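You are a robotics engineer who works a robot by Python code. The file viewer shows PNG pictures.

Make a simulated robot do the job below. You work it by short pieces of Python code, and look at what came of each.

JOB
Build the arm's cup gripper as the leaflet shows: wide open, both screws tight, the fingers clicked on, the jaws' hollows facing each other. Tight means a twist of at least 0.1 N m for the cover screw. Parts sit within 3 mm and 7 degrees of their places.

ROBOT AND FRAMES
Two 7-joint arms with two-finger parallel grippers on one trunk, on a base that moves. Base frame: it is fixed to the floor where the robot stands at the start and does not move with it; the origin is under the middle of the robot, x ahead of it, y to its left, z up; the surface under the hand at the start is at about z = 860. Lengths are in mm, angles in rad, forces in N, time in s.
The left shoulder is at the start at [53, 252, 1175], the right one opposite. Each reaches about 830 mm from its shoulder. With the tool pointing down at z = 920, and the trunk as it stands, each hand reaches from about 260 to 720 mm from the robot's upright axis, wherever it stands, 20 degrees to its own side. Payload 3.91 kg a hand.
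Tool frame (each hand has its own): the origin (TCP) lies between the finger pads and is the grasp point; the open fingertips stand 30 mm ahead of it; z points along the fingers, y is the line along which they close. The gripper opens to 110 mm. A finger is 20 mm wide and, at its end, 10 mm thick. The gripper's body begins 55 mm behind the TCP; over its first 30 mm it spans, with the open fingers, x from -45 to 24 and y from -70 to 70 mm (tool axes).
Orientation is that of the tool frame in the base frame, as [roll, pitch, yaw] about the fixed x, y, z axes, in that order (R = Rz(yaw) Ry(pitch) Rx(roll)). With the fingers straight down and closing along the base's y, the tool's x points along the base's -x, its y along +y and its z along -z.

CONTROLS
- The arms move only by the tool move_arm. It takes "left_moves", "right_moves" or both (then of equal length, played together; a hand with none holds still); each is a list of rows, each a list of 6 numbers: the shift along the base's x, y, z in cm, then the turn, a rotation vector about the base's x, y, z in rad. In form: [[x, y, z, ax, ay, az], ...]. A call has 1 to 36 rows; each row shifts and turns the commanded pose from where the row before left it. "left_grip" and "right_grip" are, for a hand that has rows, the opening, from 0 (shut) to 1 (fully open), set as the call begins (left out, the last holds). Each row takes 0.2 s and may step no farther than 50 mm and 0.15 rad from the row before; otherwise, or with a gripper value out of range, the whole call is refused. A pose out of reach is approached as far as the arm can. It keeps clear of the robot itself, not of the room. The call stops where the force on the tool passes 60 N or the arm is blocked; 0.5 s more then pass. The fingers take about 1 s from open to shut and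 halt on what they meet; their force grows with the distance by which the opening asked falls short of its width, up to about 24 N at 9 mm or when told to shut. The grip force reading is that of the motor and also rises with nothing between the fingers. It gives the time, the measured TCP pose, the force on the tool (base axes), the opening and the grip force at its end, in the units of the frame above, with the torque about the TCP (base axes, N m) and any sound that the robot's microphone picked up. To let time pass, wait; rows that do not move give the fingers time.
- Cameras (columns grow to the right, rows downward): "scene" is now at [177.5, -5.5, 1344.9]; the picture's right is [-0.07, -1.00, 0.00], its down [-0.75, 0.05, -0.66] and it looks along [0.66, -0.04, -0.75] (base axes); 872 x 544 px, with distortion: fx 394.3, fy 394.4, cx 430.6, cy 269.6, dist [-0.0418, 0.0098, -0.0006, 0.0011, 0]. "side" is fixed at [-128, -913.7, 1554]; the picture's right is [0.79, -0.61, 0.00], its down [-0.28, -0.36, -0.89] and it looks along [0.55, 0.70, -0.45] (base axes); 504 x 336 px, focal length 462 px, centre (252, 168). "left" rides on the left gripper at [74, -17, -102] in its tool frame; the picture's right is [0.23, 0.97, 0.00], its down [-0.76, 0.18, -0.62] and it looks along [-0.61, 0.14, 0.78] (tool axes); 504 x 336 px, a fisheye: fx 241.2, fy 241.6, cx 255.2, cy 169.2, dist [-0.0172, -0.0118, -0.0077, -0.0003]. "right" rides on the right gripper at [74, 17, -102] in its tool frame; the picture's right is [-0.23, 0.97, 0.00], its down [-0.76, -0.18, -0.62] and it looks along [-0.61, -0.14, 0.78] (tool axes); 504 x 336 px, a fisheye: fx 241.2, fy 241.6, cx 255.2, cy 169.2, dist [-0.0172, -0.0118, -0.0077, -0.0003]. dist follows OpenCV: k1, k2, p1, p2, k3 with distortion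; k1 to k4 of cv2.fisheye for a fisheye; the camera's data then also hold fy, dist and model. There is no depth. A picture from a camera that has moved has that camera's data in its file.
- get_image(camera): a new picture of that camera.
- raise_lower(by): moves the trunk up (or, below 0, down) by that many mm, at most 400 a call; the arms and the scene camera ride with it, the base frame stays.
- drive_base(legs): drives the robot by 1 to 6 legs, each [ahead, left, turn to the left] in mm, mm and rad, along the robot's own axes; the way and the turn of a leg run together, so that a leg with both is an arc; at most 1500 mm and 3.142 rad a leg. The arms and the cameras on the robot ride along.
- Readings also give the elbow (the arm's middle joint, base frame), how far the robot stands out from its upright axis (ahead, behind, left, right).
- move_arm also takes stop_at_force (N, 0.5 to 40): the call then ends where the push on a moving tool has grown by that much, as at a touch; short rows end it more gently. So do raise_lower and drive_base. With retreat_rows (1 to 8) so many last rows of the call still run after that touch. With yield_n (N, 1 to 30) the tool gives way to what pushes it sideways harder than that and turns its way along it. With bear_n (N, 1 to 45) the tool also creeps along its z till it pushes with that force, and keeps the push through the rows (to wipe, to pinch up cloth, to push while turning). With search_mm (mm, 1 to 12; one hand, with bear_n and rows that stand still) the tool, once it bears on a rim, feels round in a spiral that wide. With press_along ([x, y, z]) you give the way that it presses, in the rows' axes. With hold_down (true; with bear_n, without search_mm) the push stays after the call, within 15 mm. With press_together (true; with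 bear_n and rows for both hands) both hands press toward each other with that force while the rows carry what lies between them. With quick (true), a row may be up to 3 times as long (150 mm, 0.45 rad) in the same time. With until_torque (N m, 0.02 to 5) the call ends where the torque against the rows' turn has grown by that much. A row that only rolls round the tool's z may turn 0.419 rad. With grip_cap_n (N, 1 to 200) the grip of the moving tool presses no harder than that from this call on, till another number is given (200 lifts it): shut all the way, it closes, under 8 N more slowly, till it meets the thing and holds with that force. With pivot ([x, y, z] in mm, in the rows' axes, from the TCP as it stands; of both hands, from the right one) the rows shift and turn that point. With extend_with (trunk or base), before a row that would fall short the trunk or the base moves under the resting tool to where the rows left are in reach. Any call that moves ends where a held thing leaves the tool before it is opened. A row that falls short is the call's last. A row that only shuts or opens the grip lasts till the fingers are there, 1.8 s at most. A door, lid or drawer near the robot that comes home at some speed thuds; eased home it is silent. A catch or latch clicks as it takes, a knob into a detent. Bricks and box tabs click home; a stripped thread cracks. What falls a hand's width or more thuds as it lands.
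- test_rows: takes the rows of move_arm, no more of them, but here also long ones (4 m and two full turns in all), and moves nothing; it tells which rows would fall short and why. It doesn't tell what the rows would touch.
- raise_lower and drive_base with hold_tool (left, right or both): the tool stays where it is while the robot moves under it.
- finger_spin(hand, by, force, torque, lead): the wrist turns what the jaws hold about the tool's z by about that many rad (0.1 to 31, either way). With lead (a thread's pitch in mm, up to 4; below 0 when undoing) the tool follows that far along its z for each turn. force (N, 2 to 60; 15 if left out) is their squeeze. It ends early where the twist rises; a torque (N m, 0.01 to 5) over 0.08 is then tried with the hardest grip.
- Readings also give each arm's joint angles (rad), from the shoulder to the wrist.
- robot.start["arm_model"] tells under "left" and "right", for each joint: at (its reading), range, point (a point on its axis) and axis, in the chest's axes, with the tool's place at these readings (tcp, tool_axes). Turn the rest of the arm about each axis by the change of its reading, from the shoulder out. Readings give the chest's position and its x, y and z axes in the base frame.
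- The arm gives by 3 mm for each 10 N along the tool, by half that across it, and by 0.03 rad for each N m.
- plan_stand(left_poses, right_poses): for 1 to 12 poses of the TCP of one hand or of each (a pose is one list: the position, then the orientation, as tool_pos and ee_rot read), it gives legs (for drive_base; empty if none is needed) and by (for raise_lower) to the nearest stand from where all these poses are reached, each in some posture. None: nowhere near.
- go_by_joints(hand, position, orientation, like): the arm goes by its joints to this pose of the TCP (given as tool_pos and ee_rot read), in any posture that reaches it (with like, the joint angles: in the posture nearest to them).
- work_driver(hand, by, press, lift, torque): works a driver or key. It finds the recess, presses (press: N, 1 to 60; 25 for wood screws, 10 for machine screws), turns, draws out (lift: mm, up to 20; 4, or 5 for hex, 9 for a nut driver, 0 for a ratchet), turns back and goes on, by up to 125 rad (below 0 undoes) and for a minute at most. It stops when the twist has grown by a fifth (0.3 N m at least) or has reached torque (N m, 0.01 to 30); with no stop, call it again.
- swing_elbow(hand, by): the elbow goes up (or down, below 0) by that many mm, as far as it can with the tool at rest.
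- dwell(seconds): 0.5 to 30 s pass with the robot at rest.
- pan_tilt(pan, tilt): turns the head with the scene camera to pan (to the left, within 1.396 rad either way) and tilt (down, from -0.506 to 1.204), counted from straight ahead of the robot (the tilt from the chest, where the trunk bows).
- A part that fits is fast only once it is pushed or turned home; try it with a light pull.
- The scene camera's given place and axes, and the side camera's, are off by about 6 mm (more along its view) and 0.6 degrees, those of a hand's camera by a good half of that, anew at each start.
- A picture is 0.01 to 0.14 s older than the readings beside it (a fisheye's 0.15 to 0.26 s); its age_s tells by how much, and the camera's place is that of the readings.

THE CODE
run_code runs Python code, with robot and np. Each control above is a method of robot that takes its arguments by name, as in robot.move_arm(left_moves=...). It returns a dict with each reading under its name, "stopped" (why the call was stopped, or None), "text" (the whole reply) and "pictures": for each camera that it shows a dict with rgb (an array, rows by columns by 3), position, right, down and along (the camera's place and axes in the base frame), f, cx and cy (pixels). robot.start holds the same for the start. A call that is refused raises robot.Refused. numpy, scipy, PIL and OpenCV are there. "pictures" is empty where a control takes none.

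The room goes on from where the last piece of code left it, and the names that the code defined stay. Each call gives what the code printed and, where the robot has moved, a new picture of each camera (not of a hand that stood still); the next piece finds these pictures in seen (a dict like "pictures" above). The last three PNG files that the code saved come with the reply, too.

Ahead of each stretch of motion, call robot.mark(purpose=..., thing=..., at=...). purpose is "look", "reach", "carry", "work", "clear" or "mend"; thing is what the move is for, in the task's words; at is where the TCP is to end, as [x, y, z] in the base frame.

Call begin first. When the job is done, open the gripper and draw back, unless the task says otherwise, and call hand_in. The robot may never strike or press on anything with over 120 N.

Request:
begin()

```text
The code runs in /workdir/runs/start0.
time_s: 0.0
left_tool_pos: [438.3, 147.8, 1106.6]
left_ee_rot: [-3.14, 0.001, -3.139]
left_contact_force: [-0.2, -0.5, 0.3]
left_torque: [0.0, -0.01, -0.05]
left_width: 109.8
left_finger_force: 0.1
left_joint angles: [1.983, 0.613, -1.206, 1.918, 1.714, -1.915, 1.332]
left_elbow: [339.4, 421.1, 1189.4]
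right_tool_pos: [379.6, -206.7, 1174.8]
right_ee_rot: [3.141, 0.0, -3.141]
right_contact_force: [0.1, 1.1, -0.1]
right_torque: [-0.01, 0.03, 0.03]
right_width: 109.9
right_finger_force: 0.0
right_joint angles: [0.038, 2.529, 0.714, 2.065, -0.728, 1.279, -2.251]
right_elbow: [175.6, -428.2, 1429.5]
trunk travel left (down, up): [-435.0, 80.0]
robot x, y, heading: [-0.3, 0.5, -0.003]
stands out: [484.0, 280.0, 492.0, 505.0]
chest position: [35.1, -0.3, 1182.3]
chest axes: [[0.9216, 0.0, -0.3882], [0.0, 1.0, 0.0], [0.3882, 0.0, 0.9216]]
head pan, tilt: [-0.066, 0.843]
at 0 s; pictures: scene, right, left, side
```

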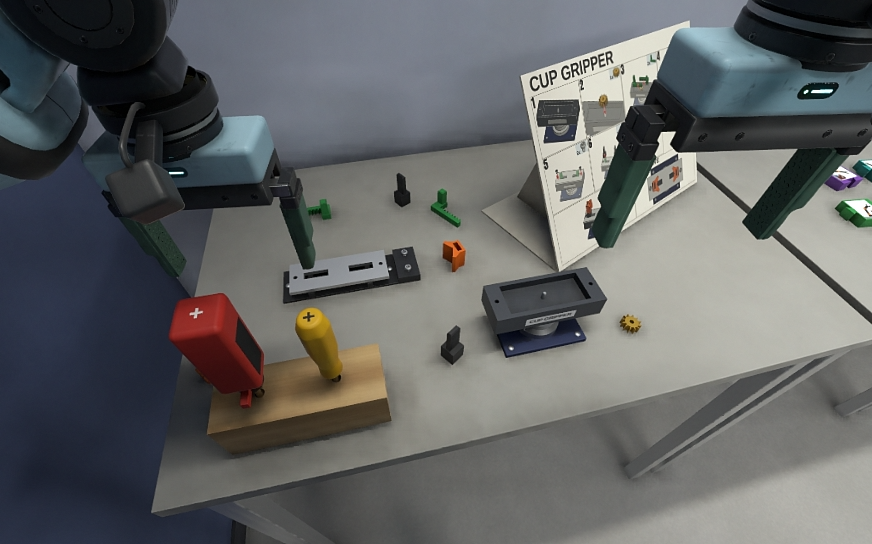

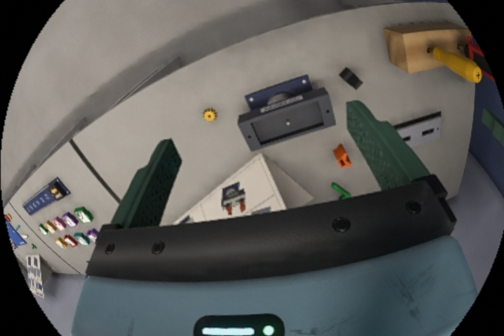

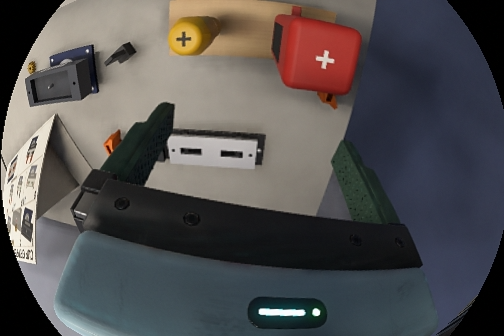

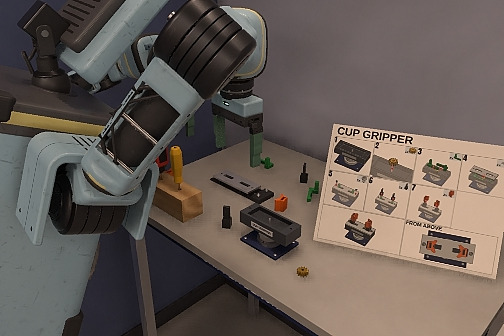

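```python
from PIL import Image
import cv2, os
print(robot.start.keys())
P=robot.start['pictures']
for k,v in P.items():
    print(k,{a:(b if a!='rgb' else b.shape) for a,b in v.items()})
def crop(rgb,box,s,name):
    im=Image.fromarray(rgb).crop(box)
    im=im.resize((int(im.width*s),int(im.height*s)),Image.LANCZOS)
    im.save(name)
crop(P['side']['rgb'],(300,110,504,300),6,'a.png')
crop(P['scene']['rgb'],(500,10,720,280),5,'b.png')
crop(P['scene']['rgb'],(150,150,670,470),3,'c.png')
print(robot.start['arm_model'])
print([m for m in dir(robot) if not m.startswith('_')])
```

```text
dict_keys(['stopped', 'text', 'time_s', 'left_tool_pos', 'left_ee_rot', 'left_contact_force', 'left_torque', 'left_width', 'left_finger_force', 'left_joint angles', 'left_elbow', 'right_tool_pos', 'right_ee_rot', 'right_contact_force', 'right_torque', 'right_width', 'right_finger_force', 'right_joint angles', 'right_elbow', 'trunk travel left (down, up)', 'robot x, y, heading', 'stands out', 'chest position', 'chest axes', 'head pan, tilt', 'pictures', 'arm_model'])
scene {'position': array([ 177.5,   -5.5, 1344.9]), 'right': array([-0.0671, -0.9977,  0.    ]), 'down': array([-0.7452,  0.0501, -0.6649]), 'along': array([ 0.6634, -0.0446, -0.7469]), 'f': 394.3, 'cx': 430.6, 'cy': 269.6, 'fy': 394.4, 'dist': array([-0.0418,  0.0098, -0.0006,  0.0011,  0.    ]), 'model': 'radial', 'age_s': 0.034, 'rgb': (544, 872, 3)}
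right {'position': array([ 305.4, -188.9, 1278. ]), 'right': array([ 2.293e-01,  9.733e-01, -3.000e-04]), 'down': array([ 0.7605, -0.1789,  0.6242]), 'along': array([ 0.6075, -0.1434, -0.7813]), 'f': 241.2, 'cx': 255.2, 'cy': 169.2, 'fy': 241.6, 'dist': array([-0.0172, -0.0118, -0.0077, -0.0003]), 'model': 'fisheye', 'age_s': 0.238, 'rgb': (336, 504, 3)}
left {'position': array([ 364.6,  129.2, 1209.3]), 'right': array([-2.266e-01,  9.740e-01, -3.000e-04]), 'down': array([0.7617, 0.1775, 0.6232]), 'along': array([ 0.607 ,  0.1411, -0.7821]), 'f': 241.2, 'cx': 255.2, 'cy': 169.2, 'fy': 241.6, 'dist': array([-0.0172, -0.0118, -0.0077, -0.0003]), 'model': 'fisheye', 'age_s': 0.241, 'rgb': (336, 504, 3)}
side {'position': array([-128. , -913.7, 1554. ]), 'right': array([ 0.7896, -0.6136,  0.    ]), 'down': array([-0.2766, -0.3559, -0.8926]), 'along': array([ 0.5477,  0.7048, -0.4508]), 'f': 461.6, 'cx': 252.0, 'cy': 168.0, 'age_s': 0.073, 'rgb': (336, 504, 3)}
{'left': {'at': [1.98252, 0.61244, -1.20637, 1.91742, 1.71409, -1.91498, 1.33186], 'range': [[-1.15192, 2.96706], [-0.40143, 2.56563], [-2.56563, 2.56563], [0.03491, 2.51327], [-2.86234, 2.86234], [-2.00713, 2.00713], [-3.00197, 3.00197]], 'point': [[20.0, 182.0, 0.0], [20.0, 252.0, 0.0], [94.9, 309.4, 32.7], [280.0, 420.4, 125.2], [312.0, 338.9, 179.1], [327.5, 147.9, 262.3], [348.8, 147.9, 211.6]], 'axis': [[0.0, -1.0, 0.0], [-0.4002, 0.0, 0.9164], [-0.7499, -0.5749, -0.3275], [0.5617, -0.2916, -0.7742], [-0.074, 0.9143, -0.3981], [-0.8958, -0.2364, -0.3764], [-0.3876, 0.0009, 0.9218]], 'slides': [False, False, False, False, False, False, False], 'tcp': [401.1, 147.7, 87.1], 'tool_axes': [[-0.9218, 0.0003, -0.3876], [0.0006, 1.0, -0.0007], [0.3876, -0.0009, -0.9218]]}, 'right': {'at': [0.03875, 2.52846, 0.71401, 2.0642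, -0.7285, 1.27985, -2.252], 'range': [[-1.15192, 2.96706], [-0.40143, 2.56563], [-2.56563, 2.56563], [0.03491, 2.51327], [-2.86234, 2.86234], [-2.00713, 2.00713], [-3.00197, 3.00197]], 'point': [[20.0, -182.0, 0.0], [20.0, -252.0, 0.0], [16.8, -309.4, 81.6], [31.7, -427.4, 284.2], [107.0, -361.9, 308.6], [246.3, -206.4, 302.4], [267.7, -206.4, 251.7]], 'axis': [[0.0, -1.0, 0.0], [-0.9992, 0.0, -0.0387], [-0.0317, -0.5754, 0.8173], [-0.6712, 0.6181, 0.4092], [0.6673, 0.7442, -0.0297], [-0.7158, 0.6297, -0.3019], [0.3887, 0.0001, -0.9213]], 'slides': [False, False, False, False, False, False, False], 'tcp': [320.2, -206.4, 127.3], 'tool_axes': [[-0.9213, 0.0, -0.3887], [0.0, 1.0, 0.0001], [0.3887, 0.0001, -0.9213]]}}
['Refused', 'start']
at 0 s; pictures: a.png, b.png, c.png
```

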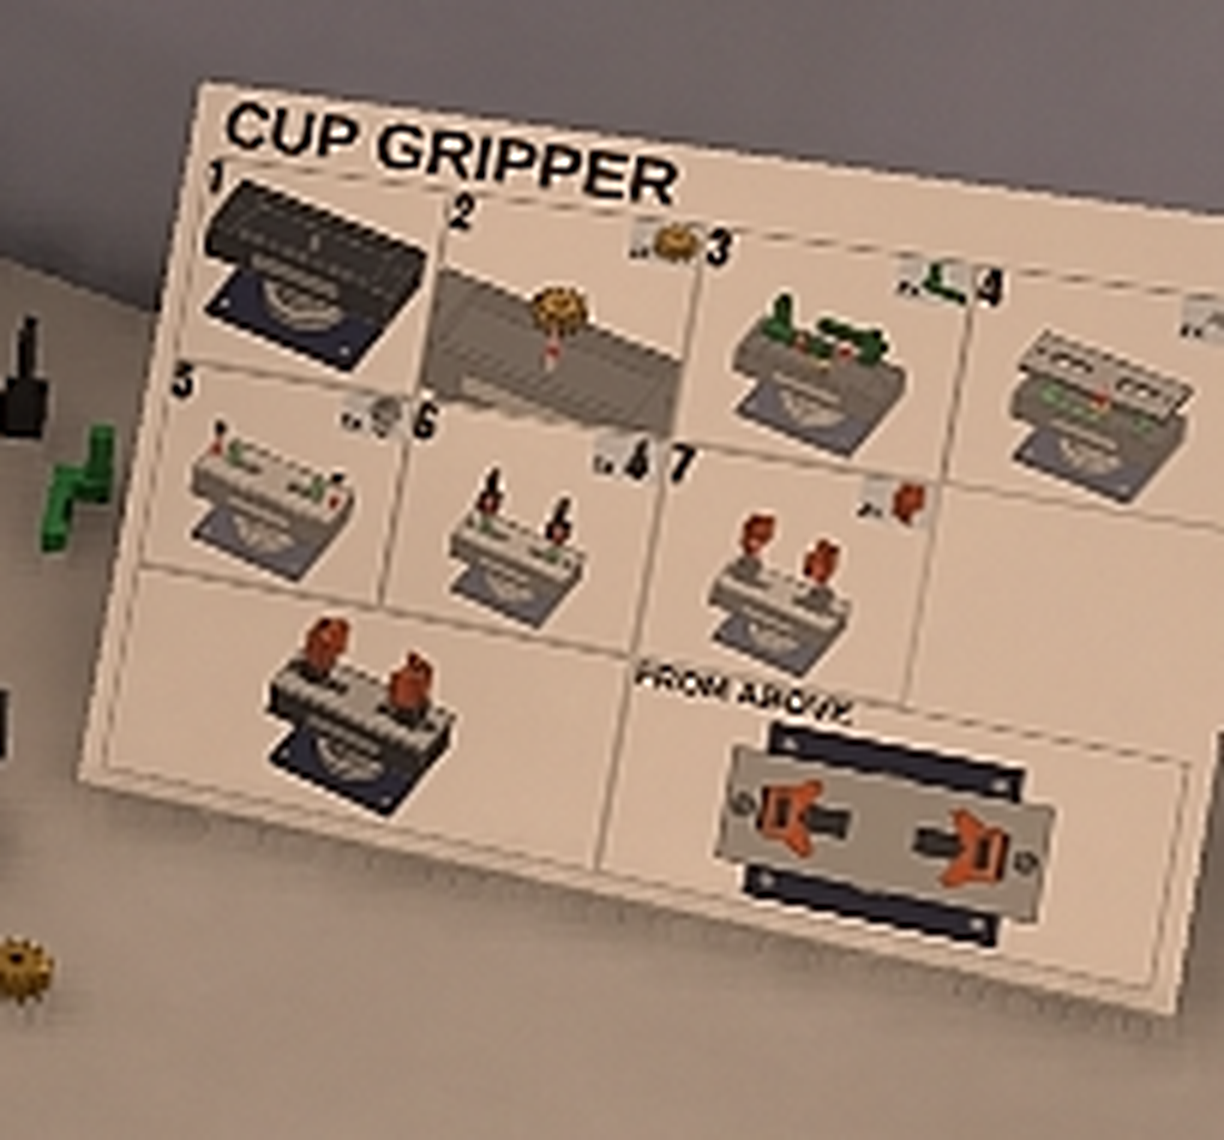

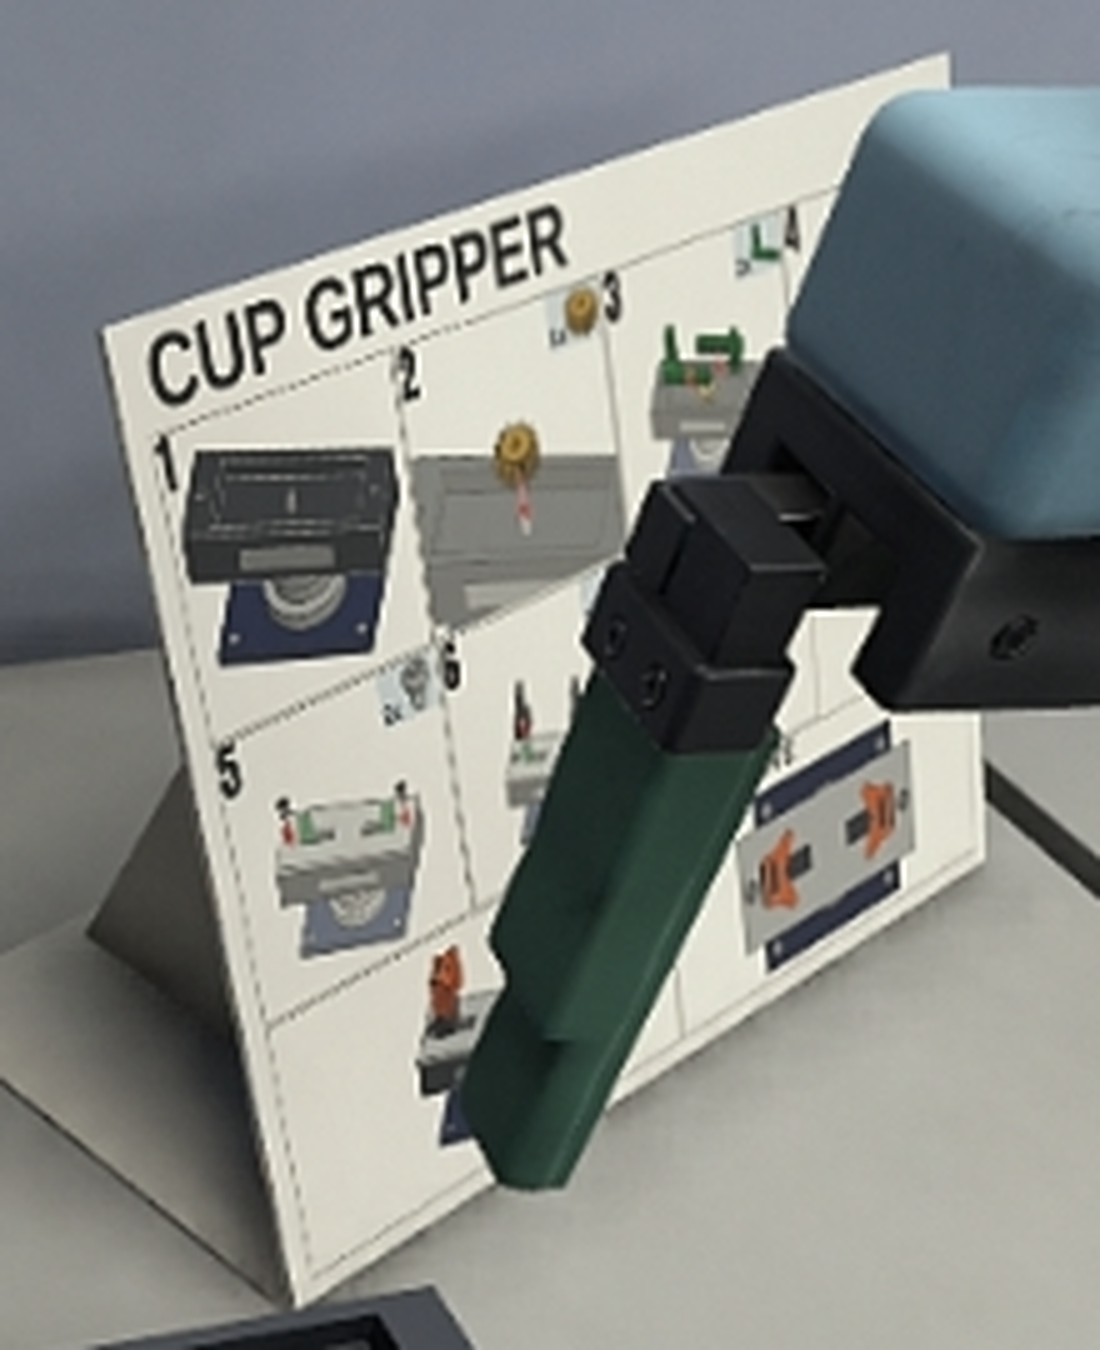

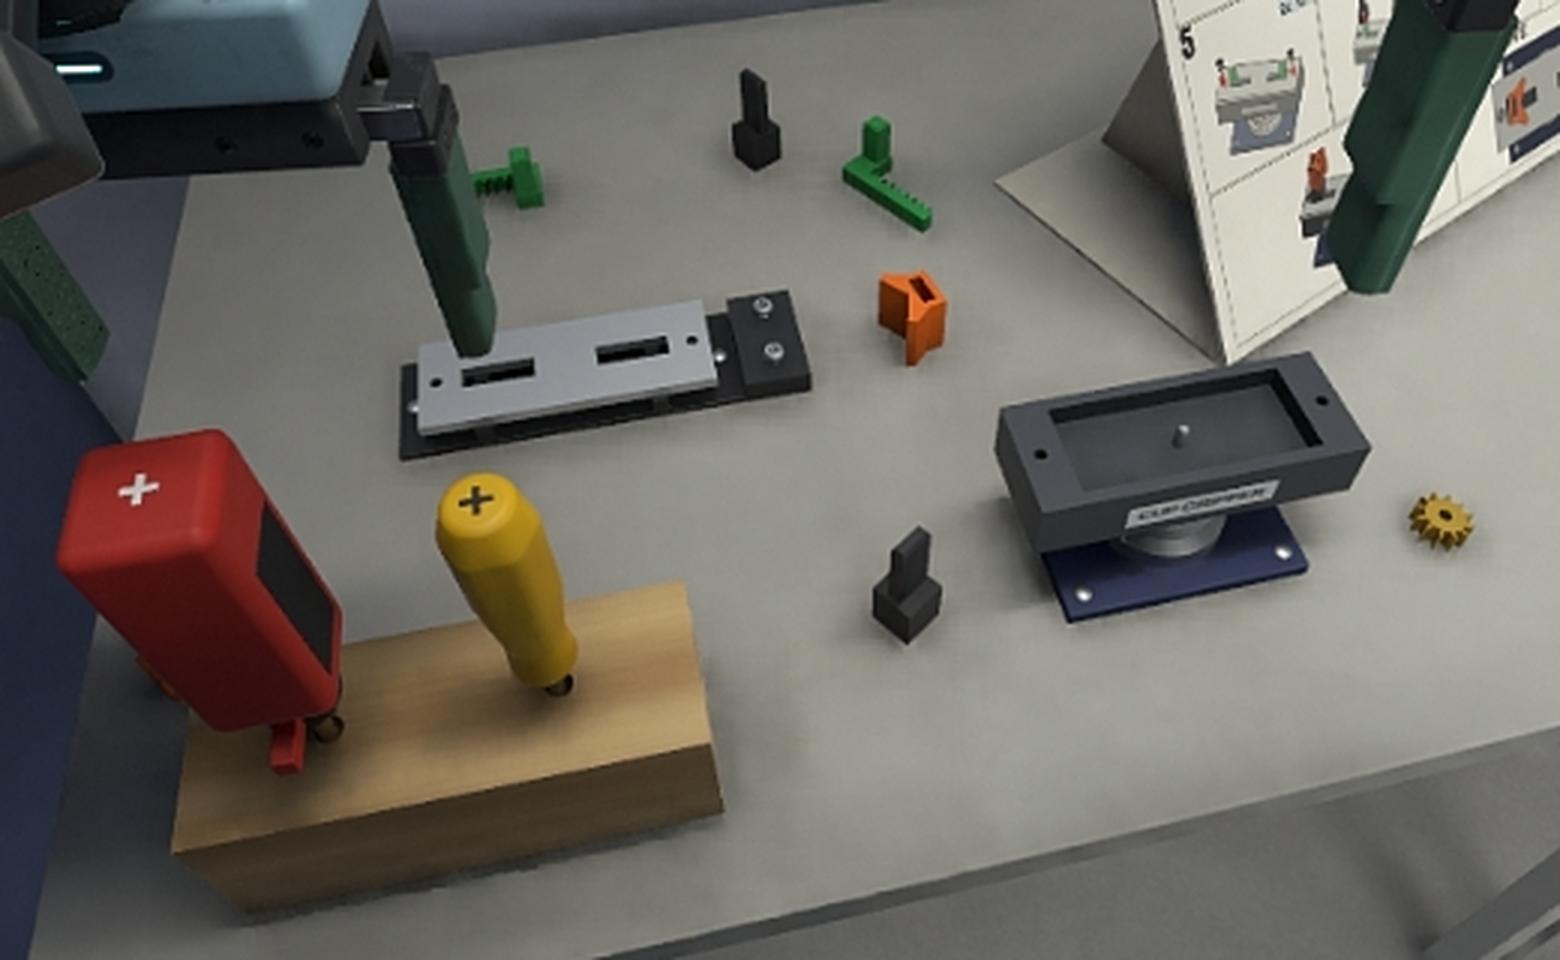

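```python
from scipy.spatial.transform import Rotation as Rot
np.set_printoptions(precision=2,suppress=True,linewidth=160)
def Kof(c): return np.array([[c['f'],0,c['cx']],[0,c.get('fy',c['f']),c['cy']],[0,0,1.]])
def Rof(c): return np.array([c['right'],c['down'],c['along']],float)
def ray(c,uv):
    p=np.array(uv,float).reshape(-1,1,2)
    m=c.get('model')
    if m=='fisheye': n=cv2.fisheye.undistortPoints(p,Kof(c),np.array(c['dist'],float))
    elif m=='radial': n=cv2.undistortPointsIter(p,Kof(c),np.array(c['dist'],float),None,None,(3,50,1e-9))
    else: n=cv2.undistortPoints(p,Kof(c),None)
    n=n.reshape(-1,2)
    d=np.c_[n,np.ones(len(n))]@Rof(c)
    d/=np.linalg.norm(d,axis=1)[:,None]
    return d if np.ndim(uv)>1 else d[0]
def proj(c,X):
    X=np.array(X,float); one=X.ndim==1
    q=(X.reshape(-1,3)-c['position'])@Rof(c).T
    m=c.get('model'); z=np.zeros(3)
    if m=='fisheye': p=cv2.fisheye.projectPoints(q.reshape(-1,1,3),z,z,Kof(c),np.array(c['dist'],float))[0]
    else: p=cv2.projectPoints(q.reshape(-1,1,3),z,z,Kof(c),np.array(c['dist'],float) if m=='radial' else None)[0]
    p=p.reshape(-1,2)
    return p[0] if one else p
def onz(c,uv,z):
    d=ray(c,uv); o=c['position']
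    if d.ndim==1: return o+d*(z-o[2])/d[2]
    return o+d*((z-o[2])/d[:,2])[:,None]
def tri(*obs):
    A=np.zeros((3,3));b=np.zeros(3)
    for c,uv in obs:
        d=ray(c,uv);M=np.eye(3)-np.outer(d,d);A+=M;b+=M@c['position']
    X=np.linalg.solve(A,b)
    return X,[np.round(proj(c,X)-np.array(uv),1).tolist() for c,uv in obs]
from PIL import ImageDraw
def zoom(c,box,s,name,pts=None,lines=None,gamma=1.0,grid=10,interp=Image.BICUBIC):
    rgb=c['rgb'] if isinstance(c,dict) else c
    if gamma!=1: rgb=(255*(np.asarray(rgb,float)/255)**gamma)
    rgb=np.clip(rgb,0,255).astype(np.uint8)
    box=[int(round(b)) for b in box]
    im=Image.fromarray(rgb).crop(box)
    im=im.resize((int(im.width*s),int(im.height*s)),interp)
    d=ImageDraw.Draw(im)
    T=lambda p:((p[0]+.5-box[0])*s,(p[1]+.5-box[1])*s)
    if grid:
        for u in range(-(-box[0]//grid)*grid,box[2],grid):
            x=T((u,0))[0]; d.line([(x,0),(x,7)],fill=(255,255,0)); d.text((x+2,7),str(u),fill=(255,255,0))
        for v in range(-(-box[1]//grid)*grid,box[3],grid):
            y=T((0,v))[1]; d.line([(0,y),(7,y)],fill=(255,255,0)); d.text((9,y-5),str(v),fill=(255,255,0))
        for u in range(-(-box[0]//grid)*grid,box[2],grid):
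            for v in range(-(-box[1]//grid)*grid,box[3],grid):
                x,y=T((u,v)); d.rectangle([x-.6,y-.6,x+.6,y+.6],fill=(0,255,255))
    if pts is not None:
        for p in pts:
            x,y=T(p); d.line([(x-4,y),(x+4,y)],fill=(255,0,255)); d.line([(x,y-4),(x,y+4)],fill=(255,0,255))
    if lines is not None:
        for L in lines: d.line([T(p) for p in L],fill=(255,0,255))
    if name: im.save(name)
    return im
def avg(cam,n=6):
    cs=[robot.get_image(camera=cam)['pictures'][cam] for i in range(n)]
    c=dict(cs[-1]); c['rgb']=np.mean([x['rgb'].astype(float) for x in cs],0)
    return c
r=robot.get_image(camera='scene'); print(r['text'], r.keys())
S0=avg('scene');L0=avg('left');R0=avg('right');D0=avg('side')
zoom(L0,(0,0,400,200),4,'a.png',grid=20)
zoom(R0,(180,10,504,230),4,'b.png',grid=20)
zoom(D0,(140,130,340,290),7,'c.png',grid=20)
```

```text
taken dict_keys(['stopped', 'text', 'taken', 'pictures'])
at 0 s; pictures: a.png, b.png, c.png
```

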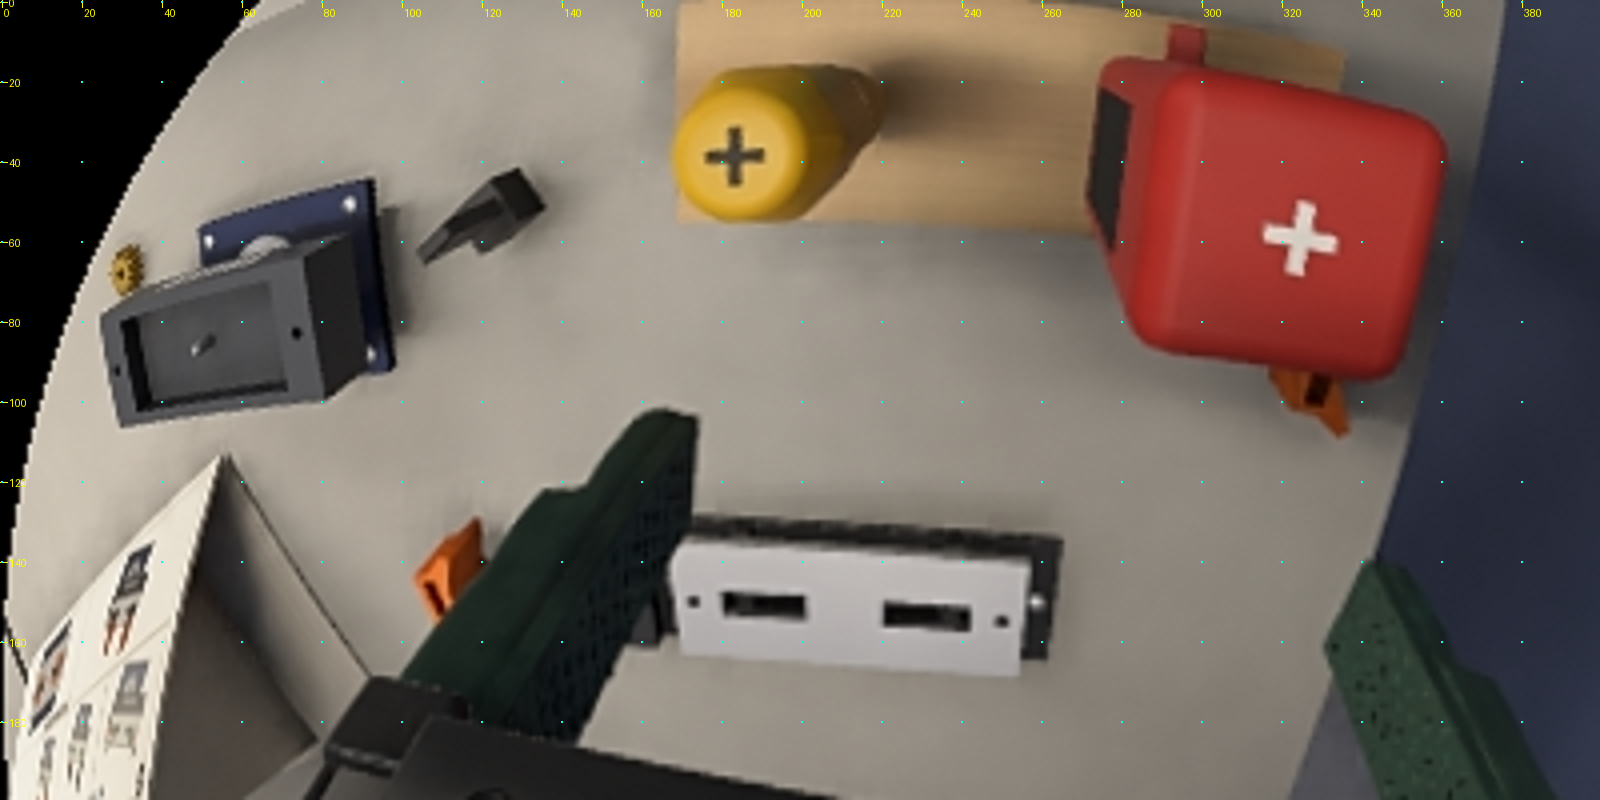

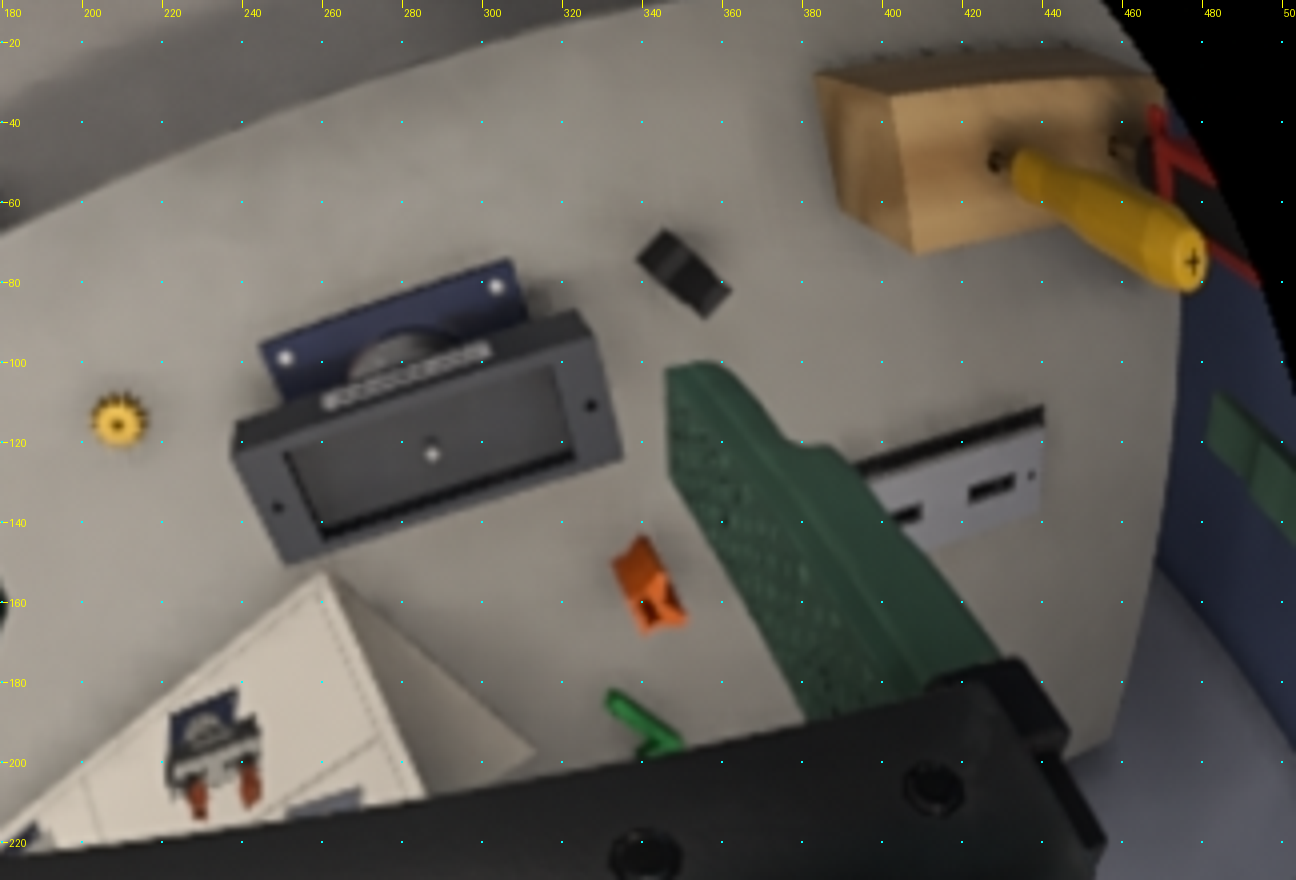

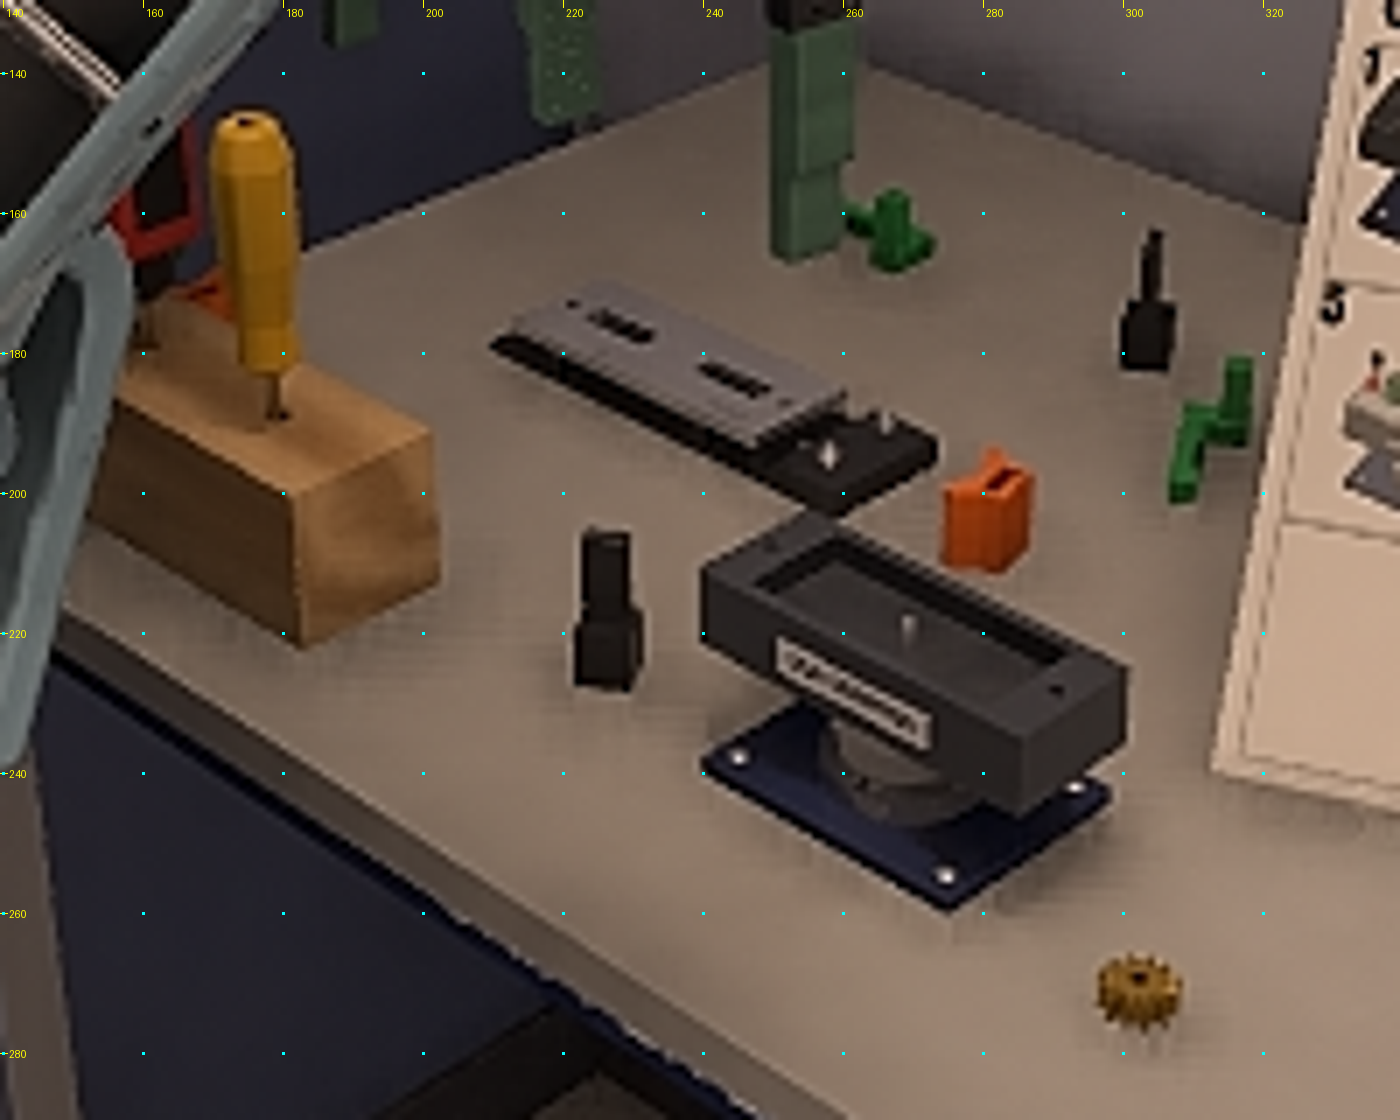

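```python
zoom(S0,(470,255,650,370),8,'a.png',grid=10,gamma=0.7)
zoom(S0,(380,165,480,280),10,'b.png',grid=10,gamma=0.7)
zoom(S0,(275,190,430,310),9,'c.png',grid=10,gamma=0.7)
```

```text
at 0 s; pictures: a.png, b.png, c.png
```

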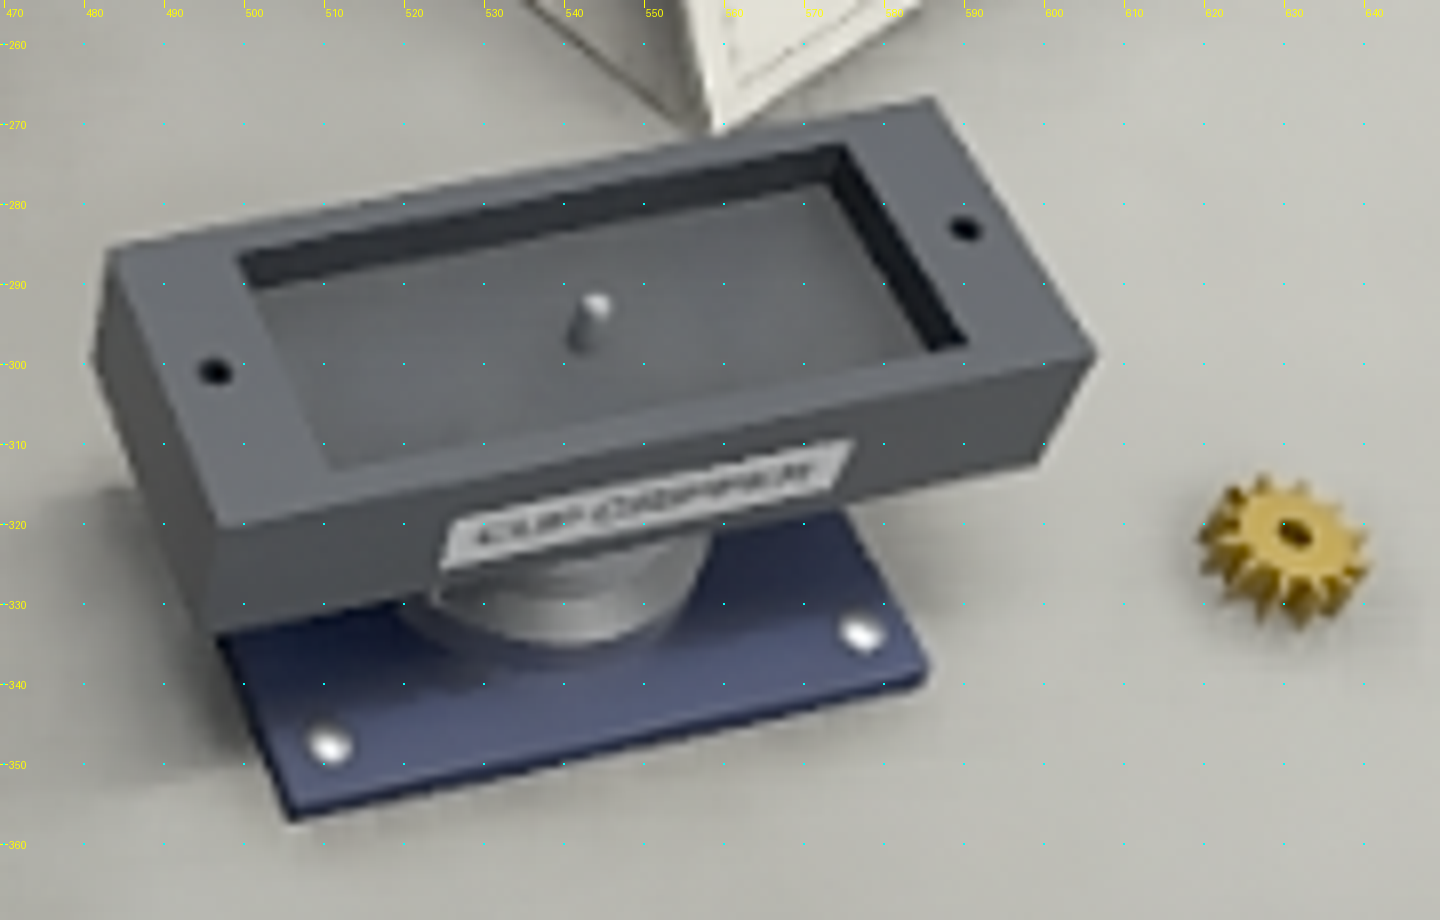

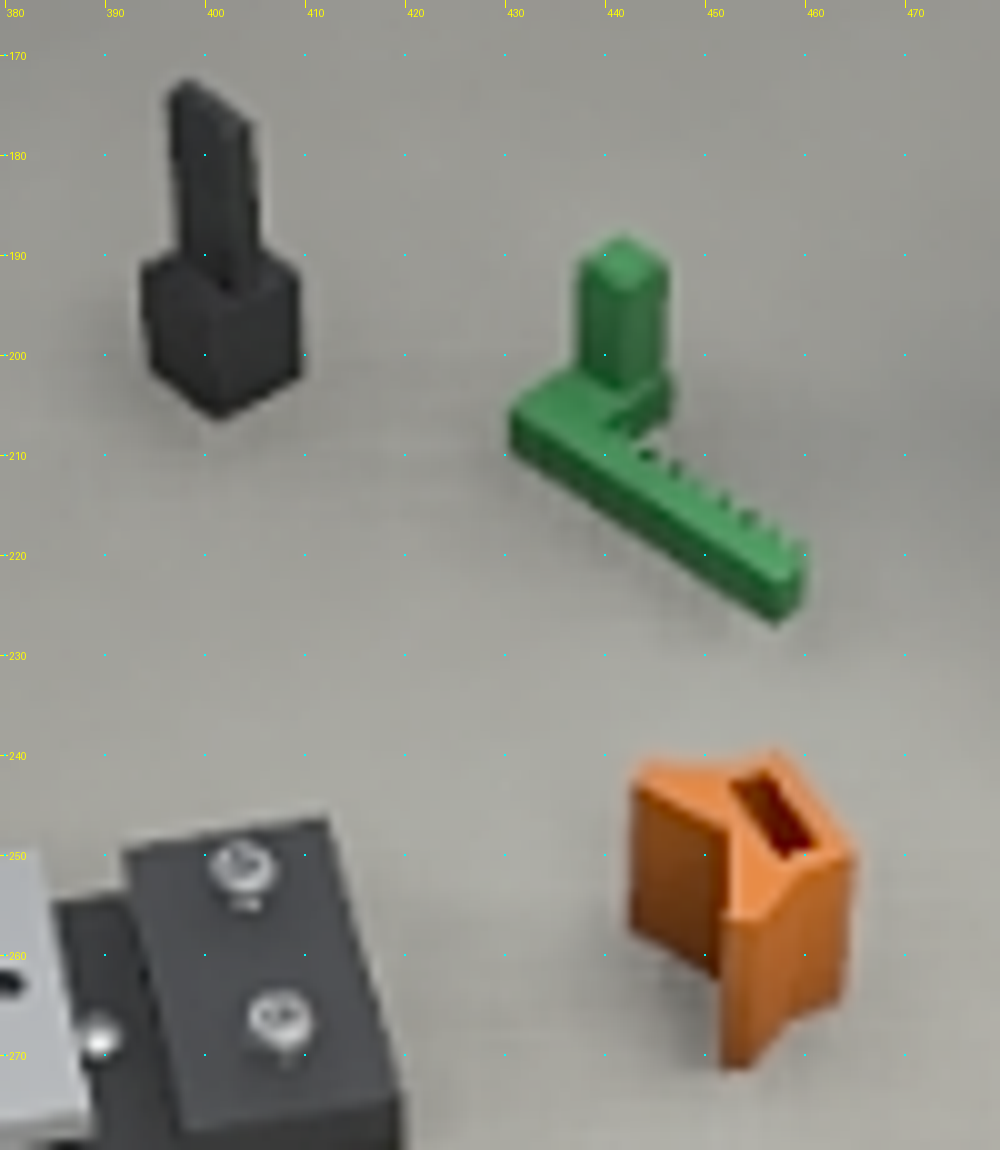

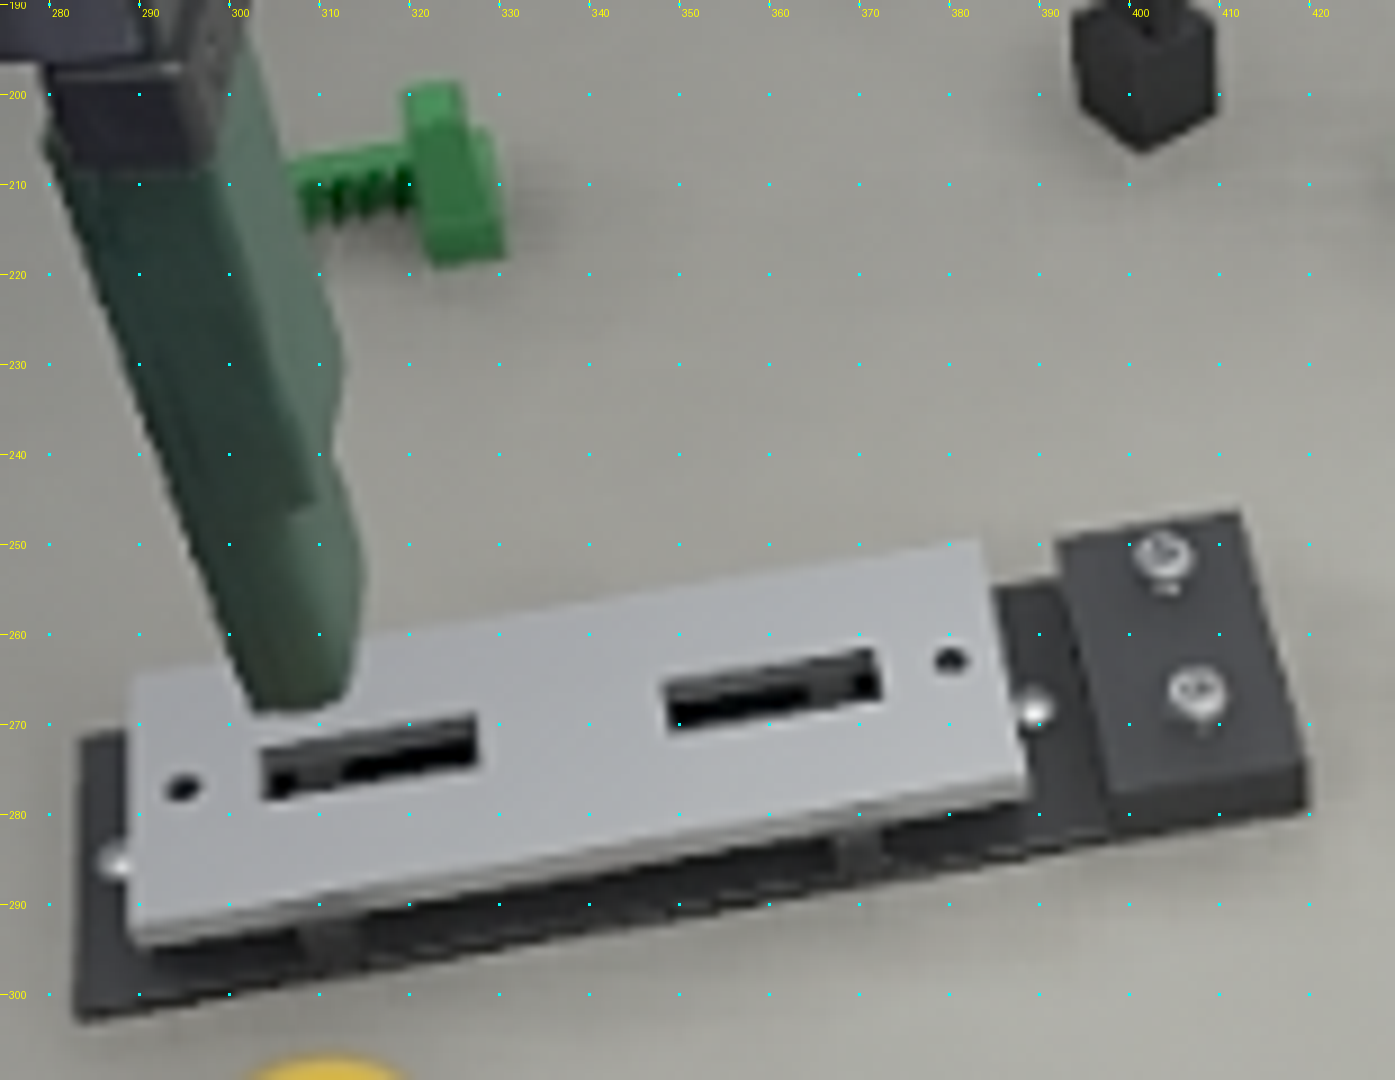

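```python
zoom(R0,(195,60,375,180),8,'a.png',grid=10,gamma=0.7)
zoom(L0,(15,30,145,120),10,'b.png',grid=10,gamma=0.7)
zoom(S0,(160,285,480,465),5,'c.png',grid=10,gamma=0.7)
```

```text
at 0 s; pictures: a.png, b.png, c.png
```

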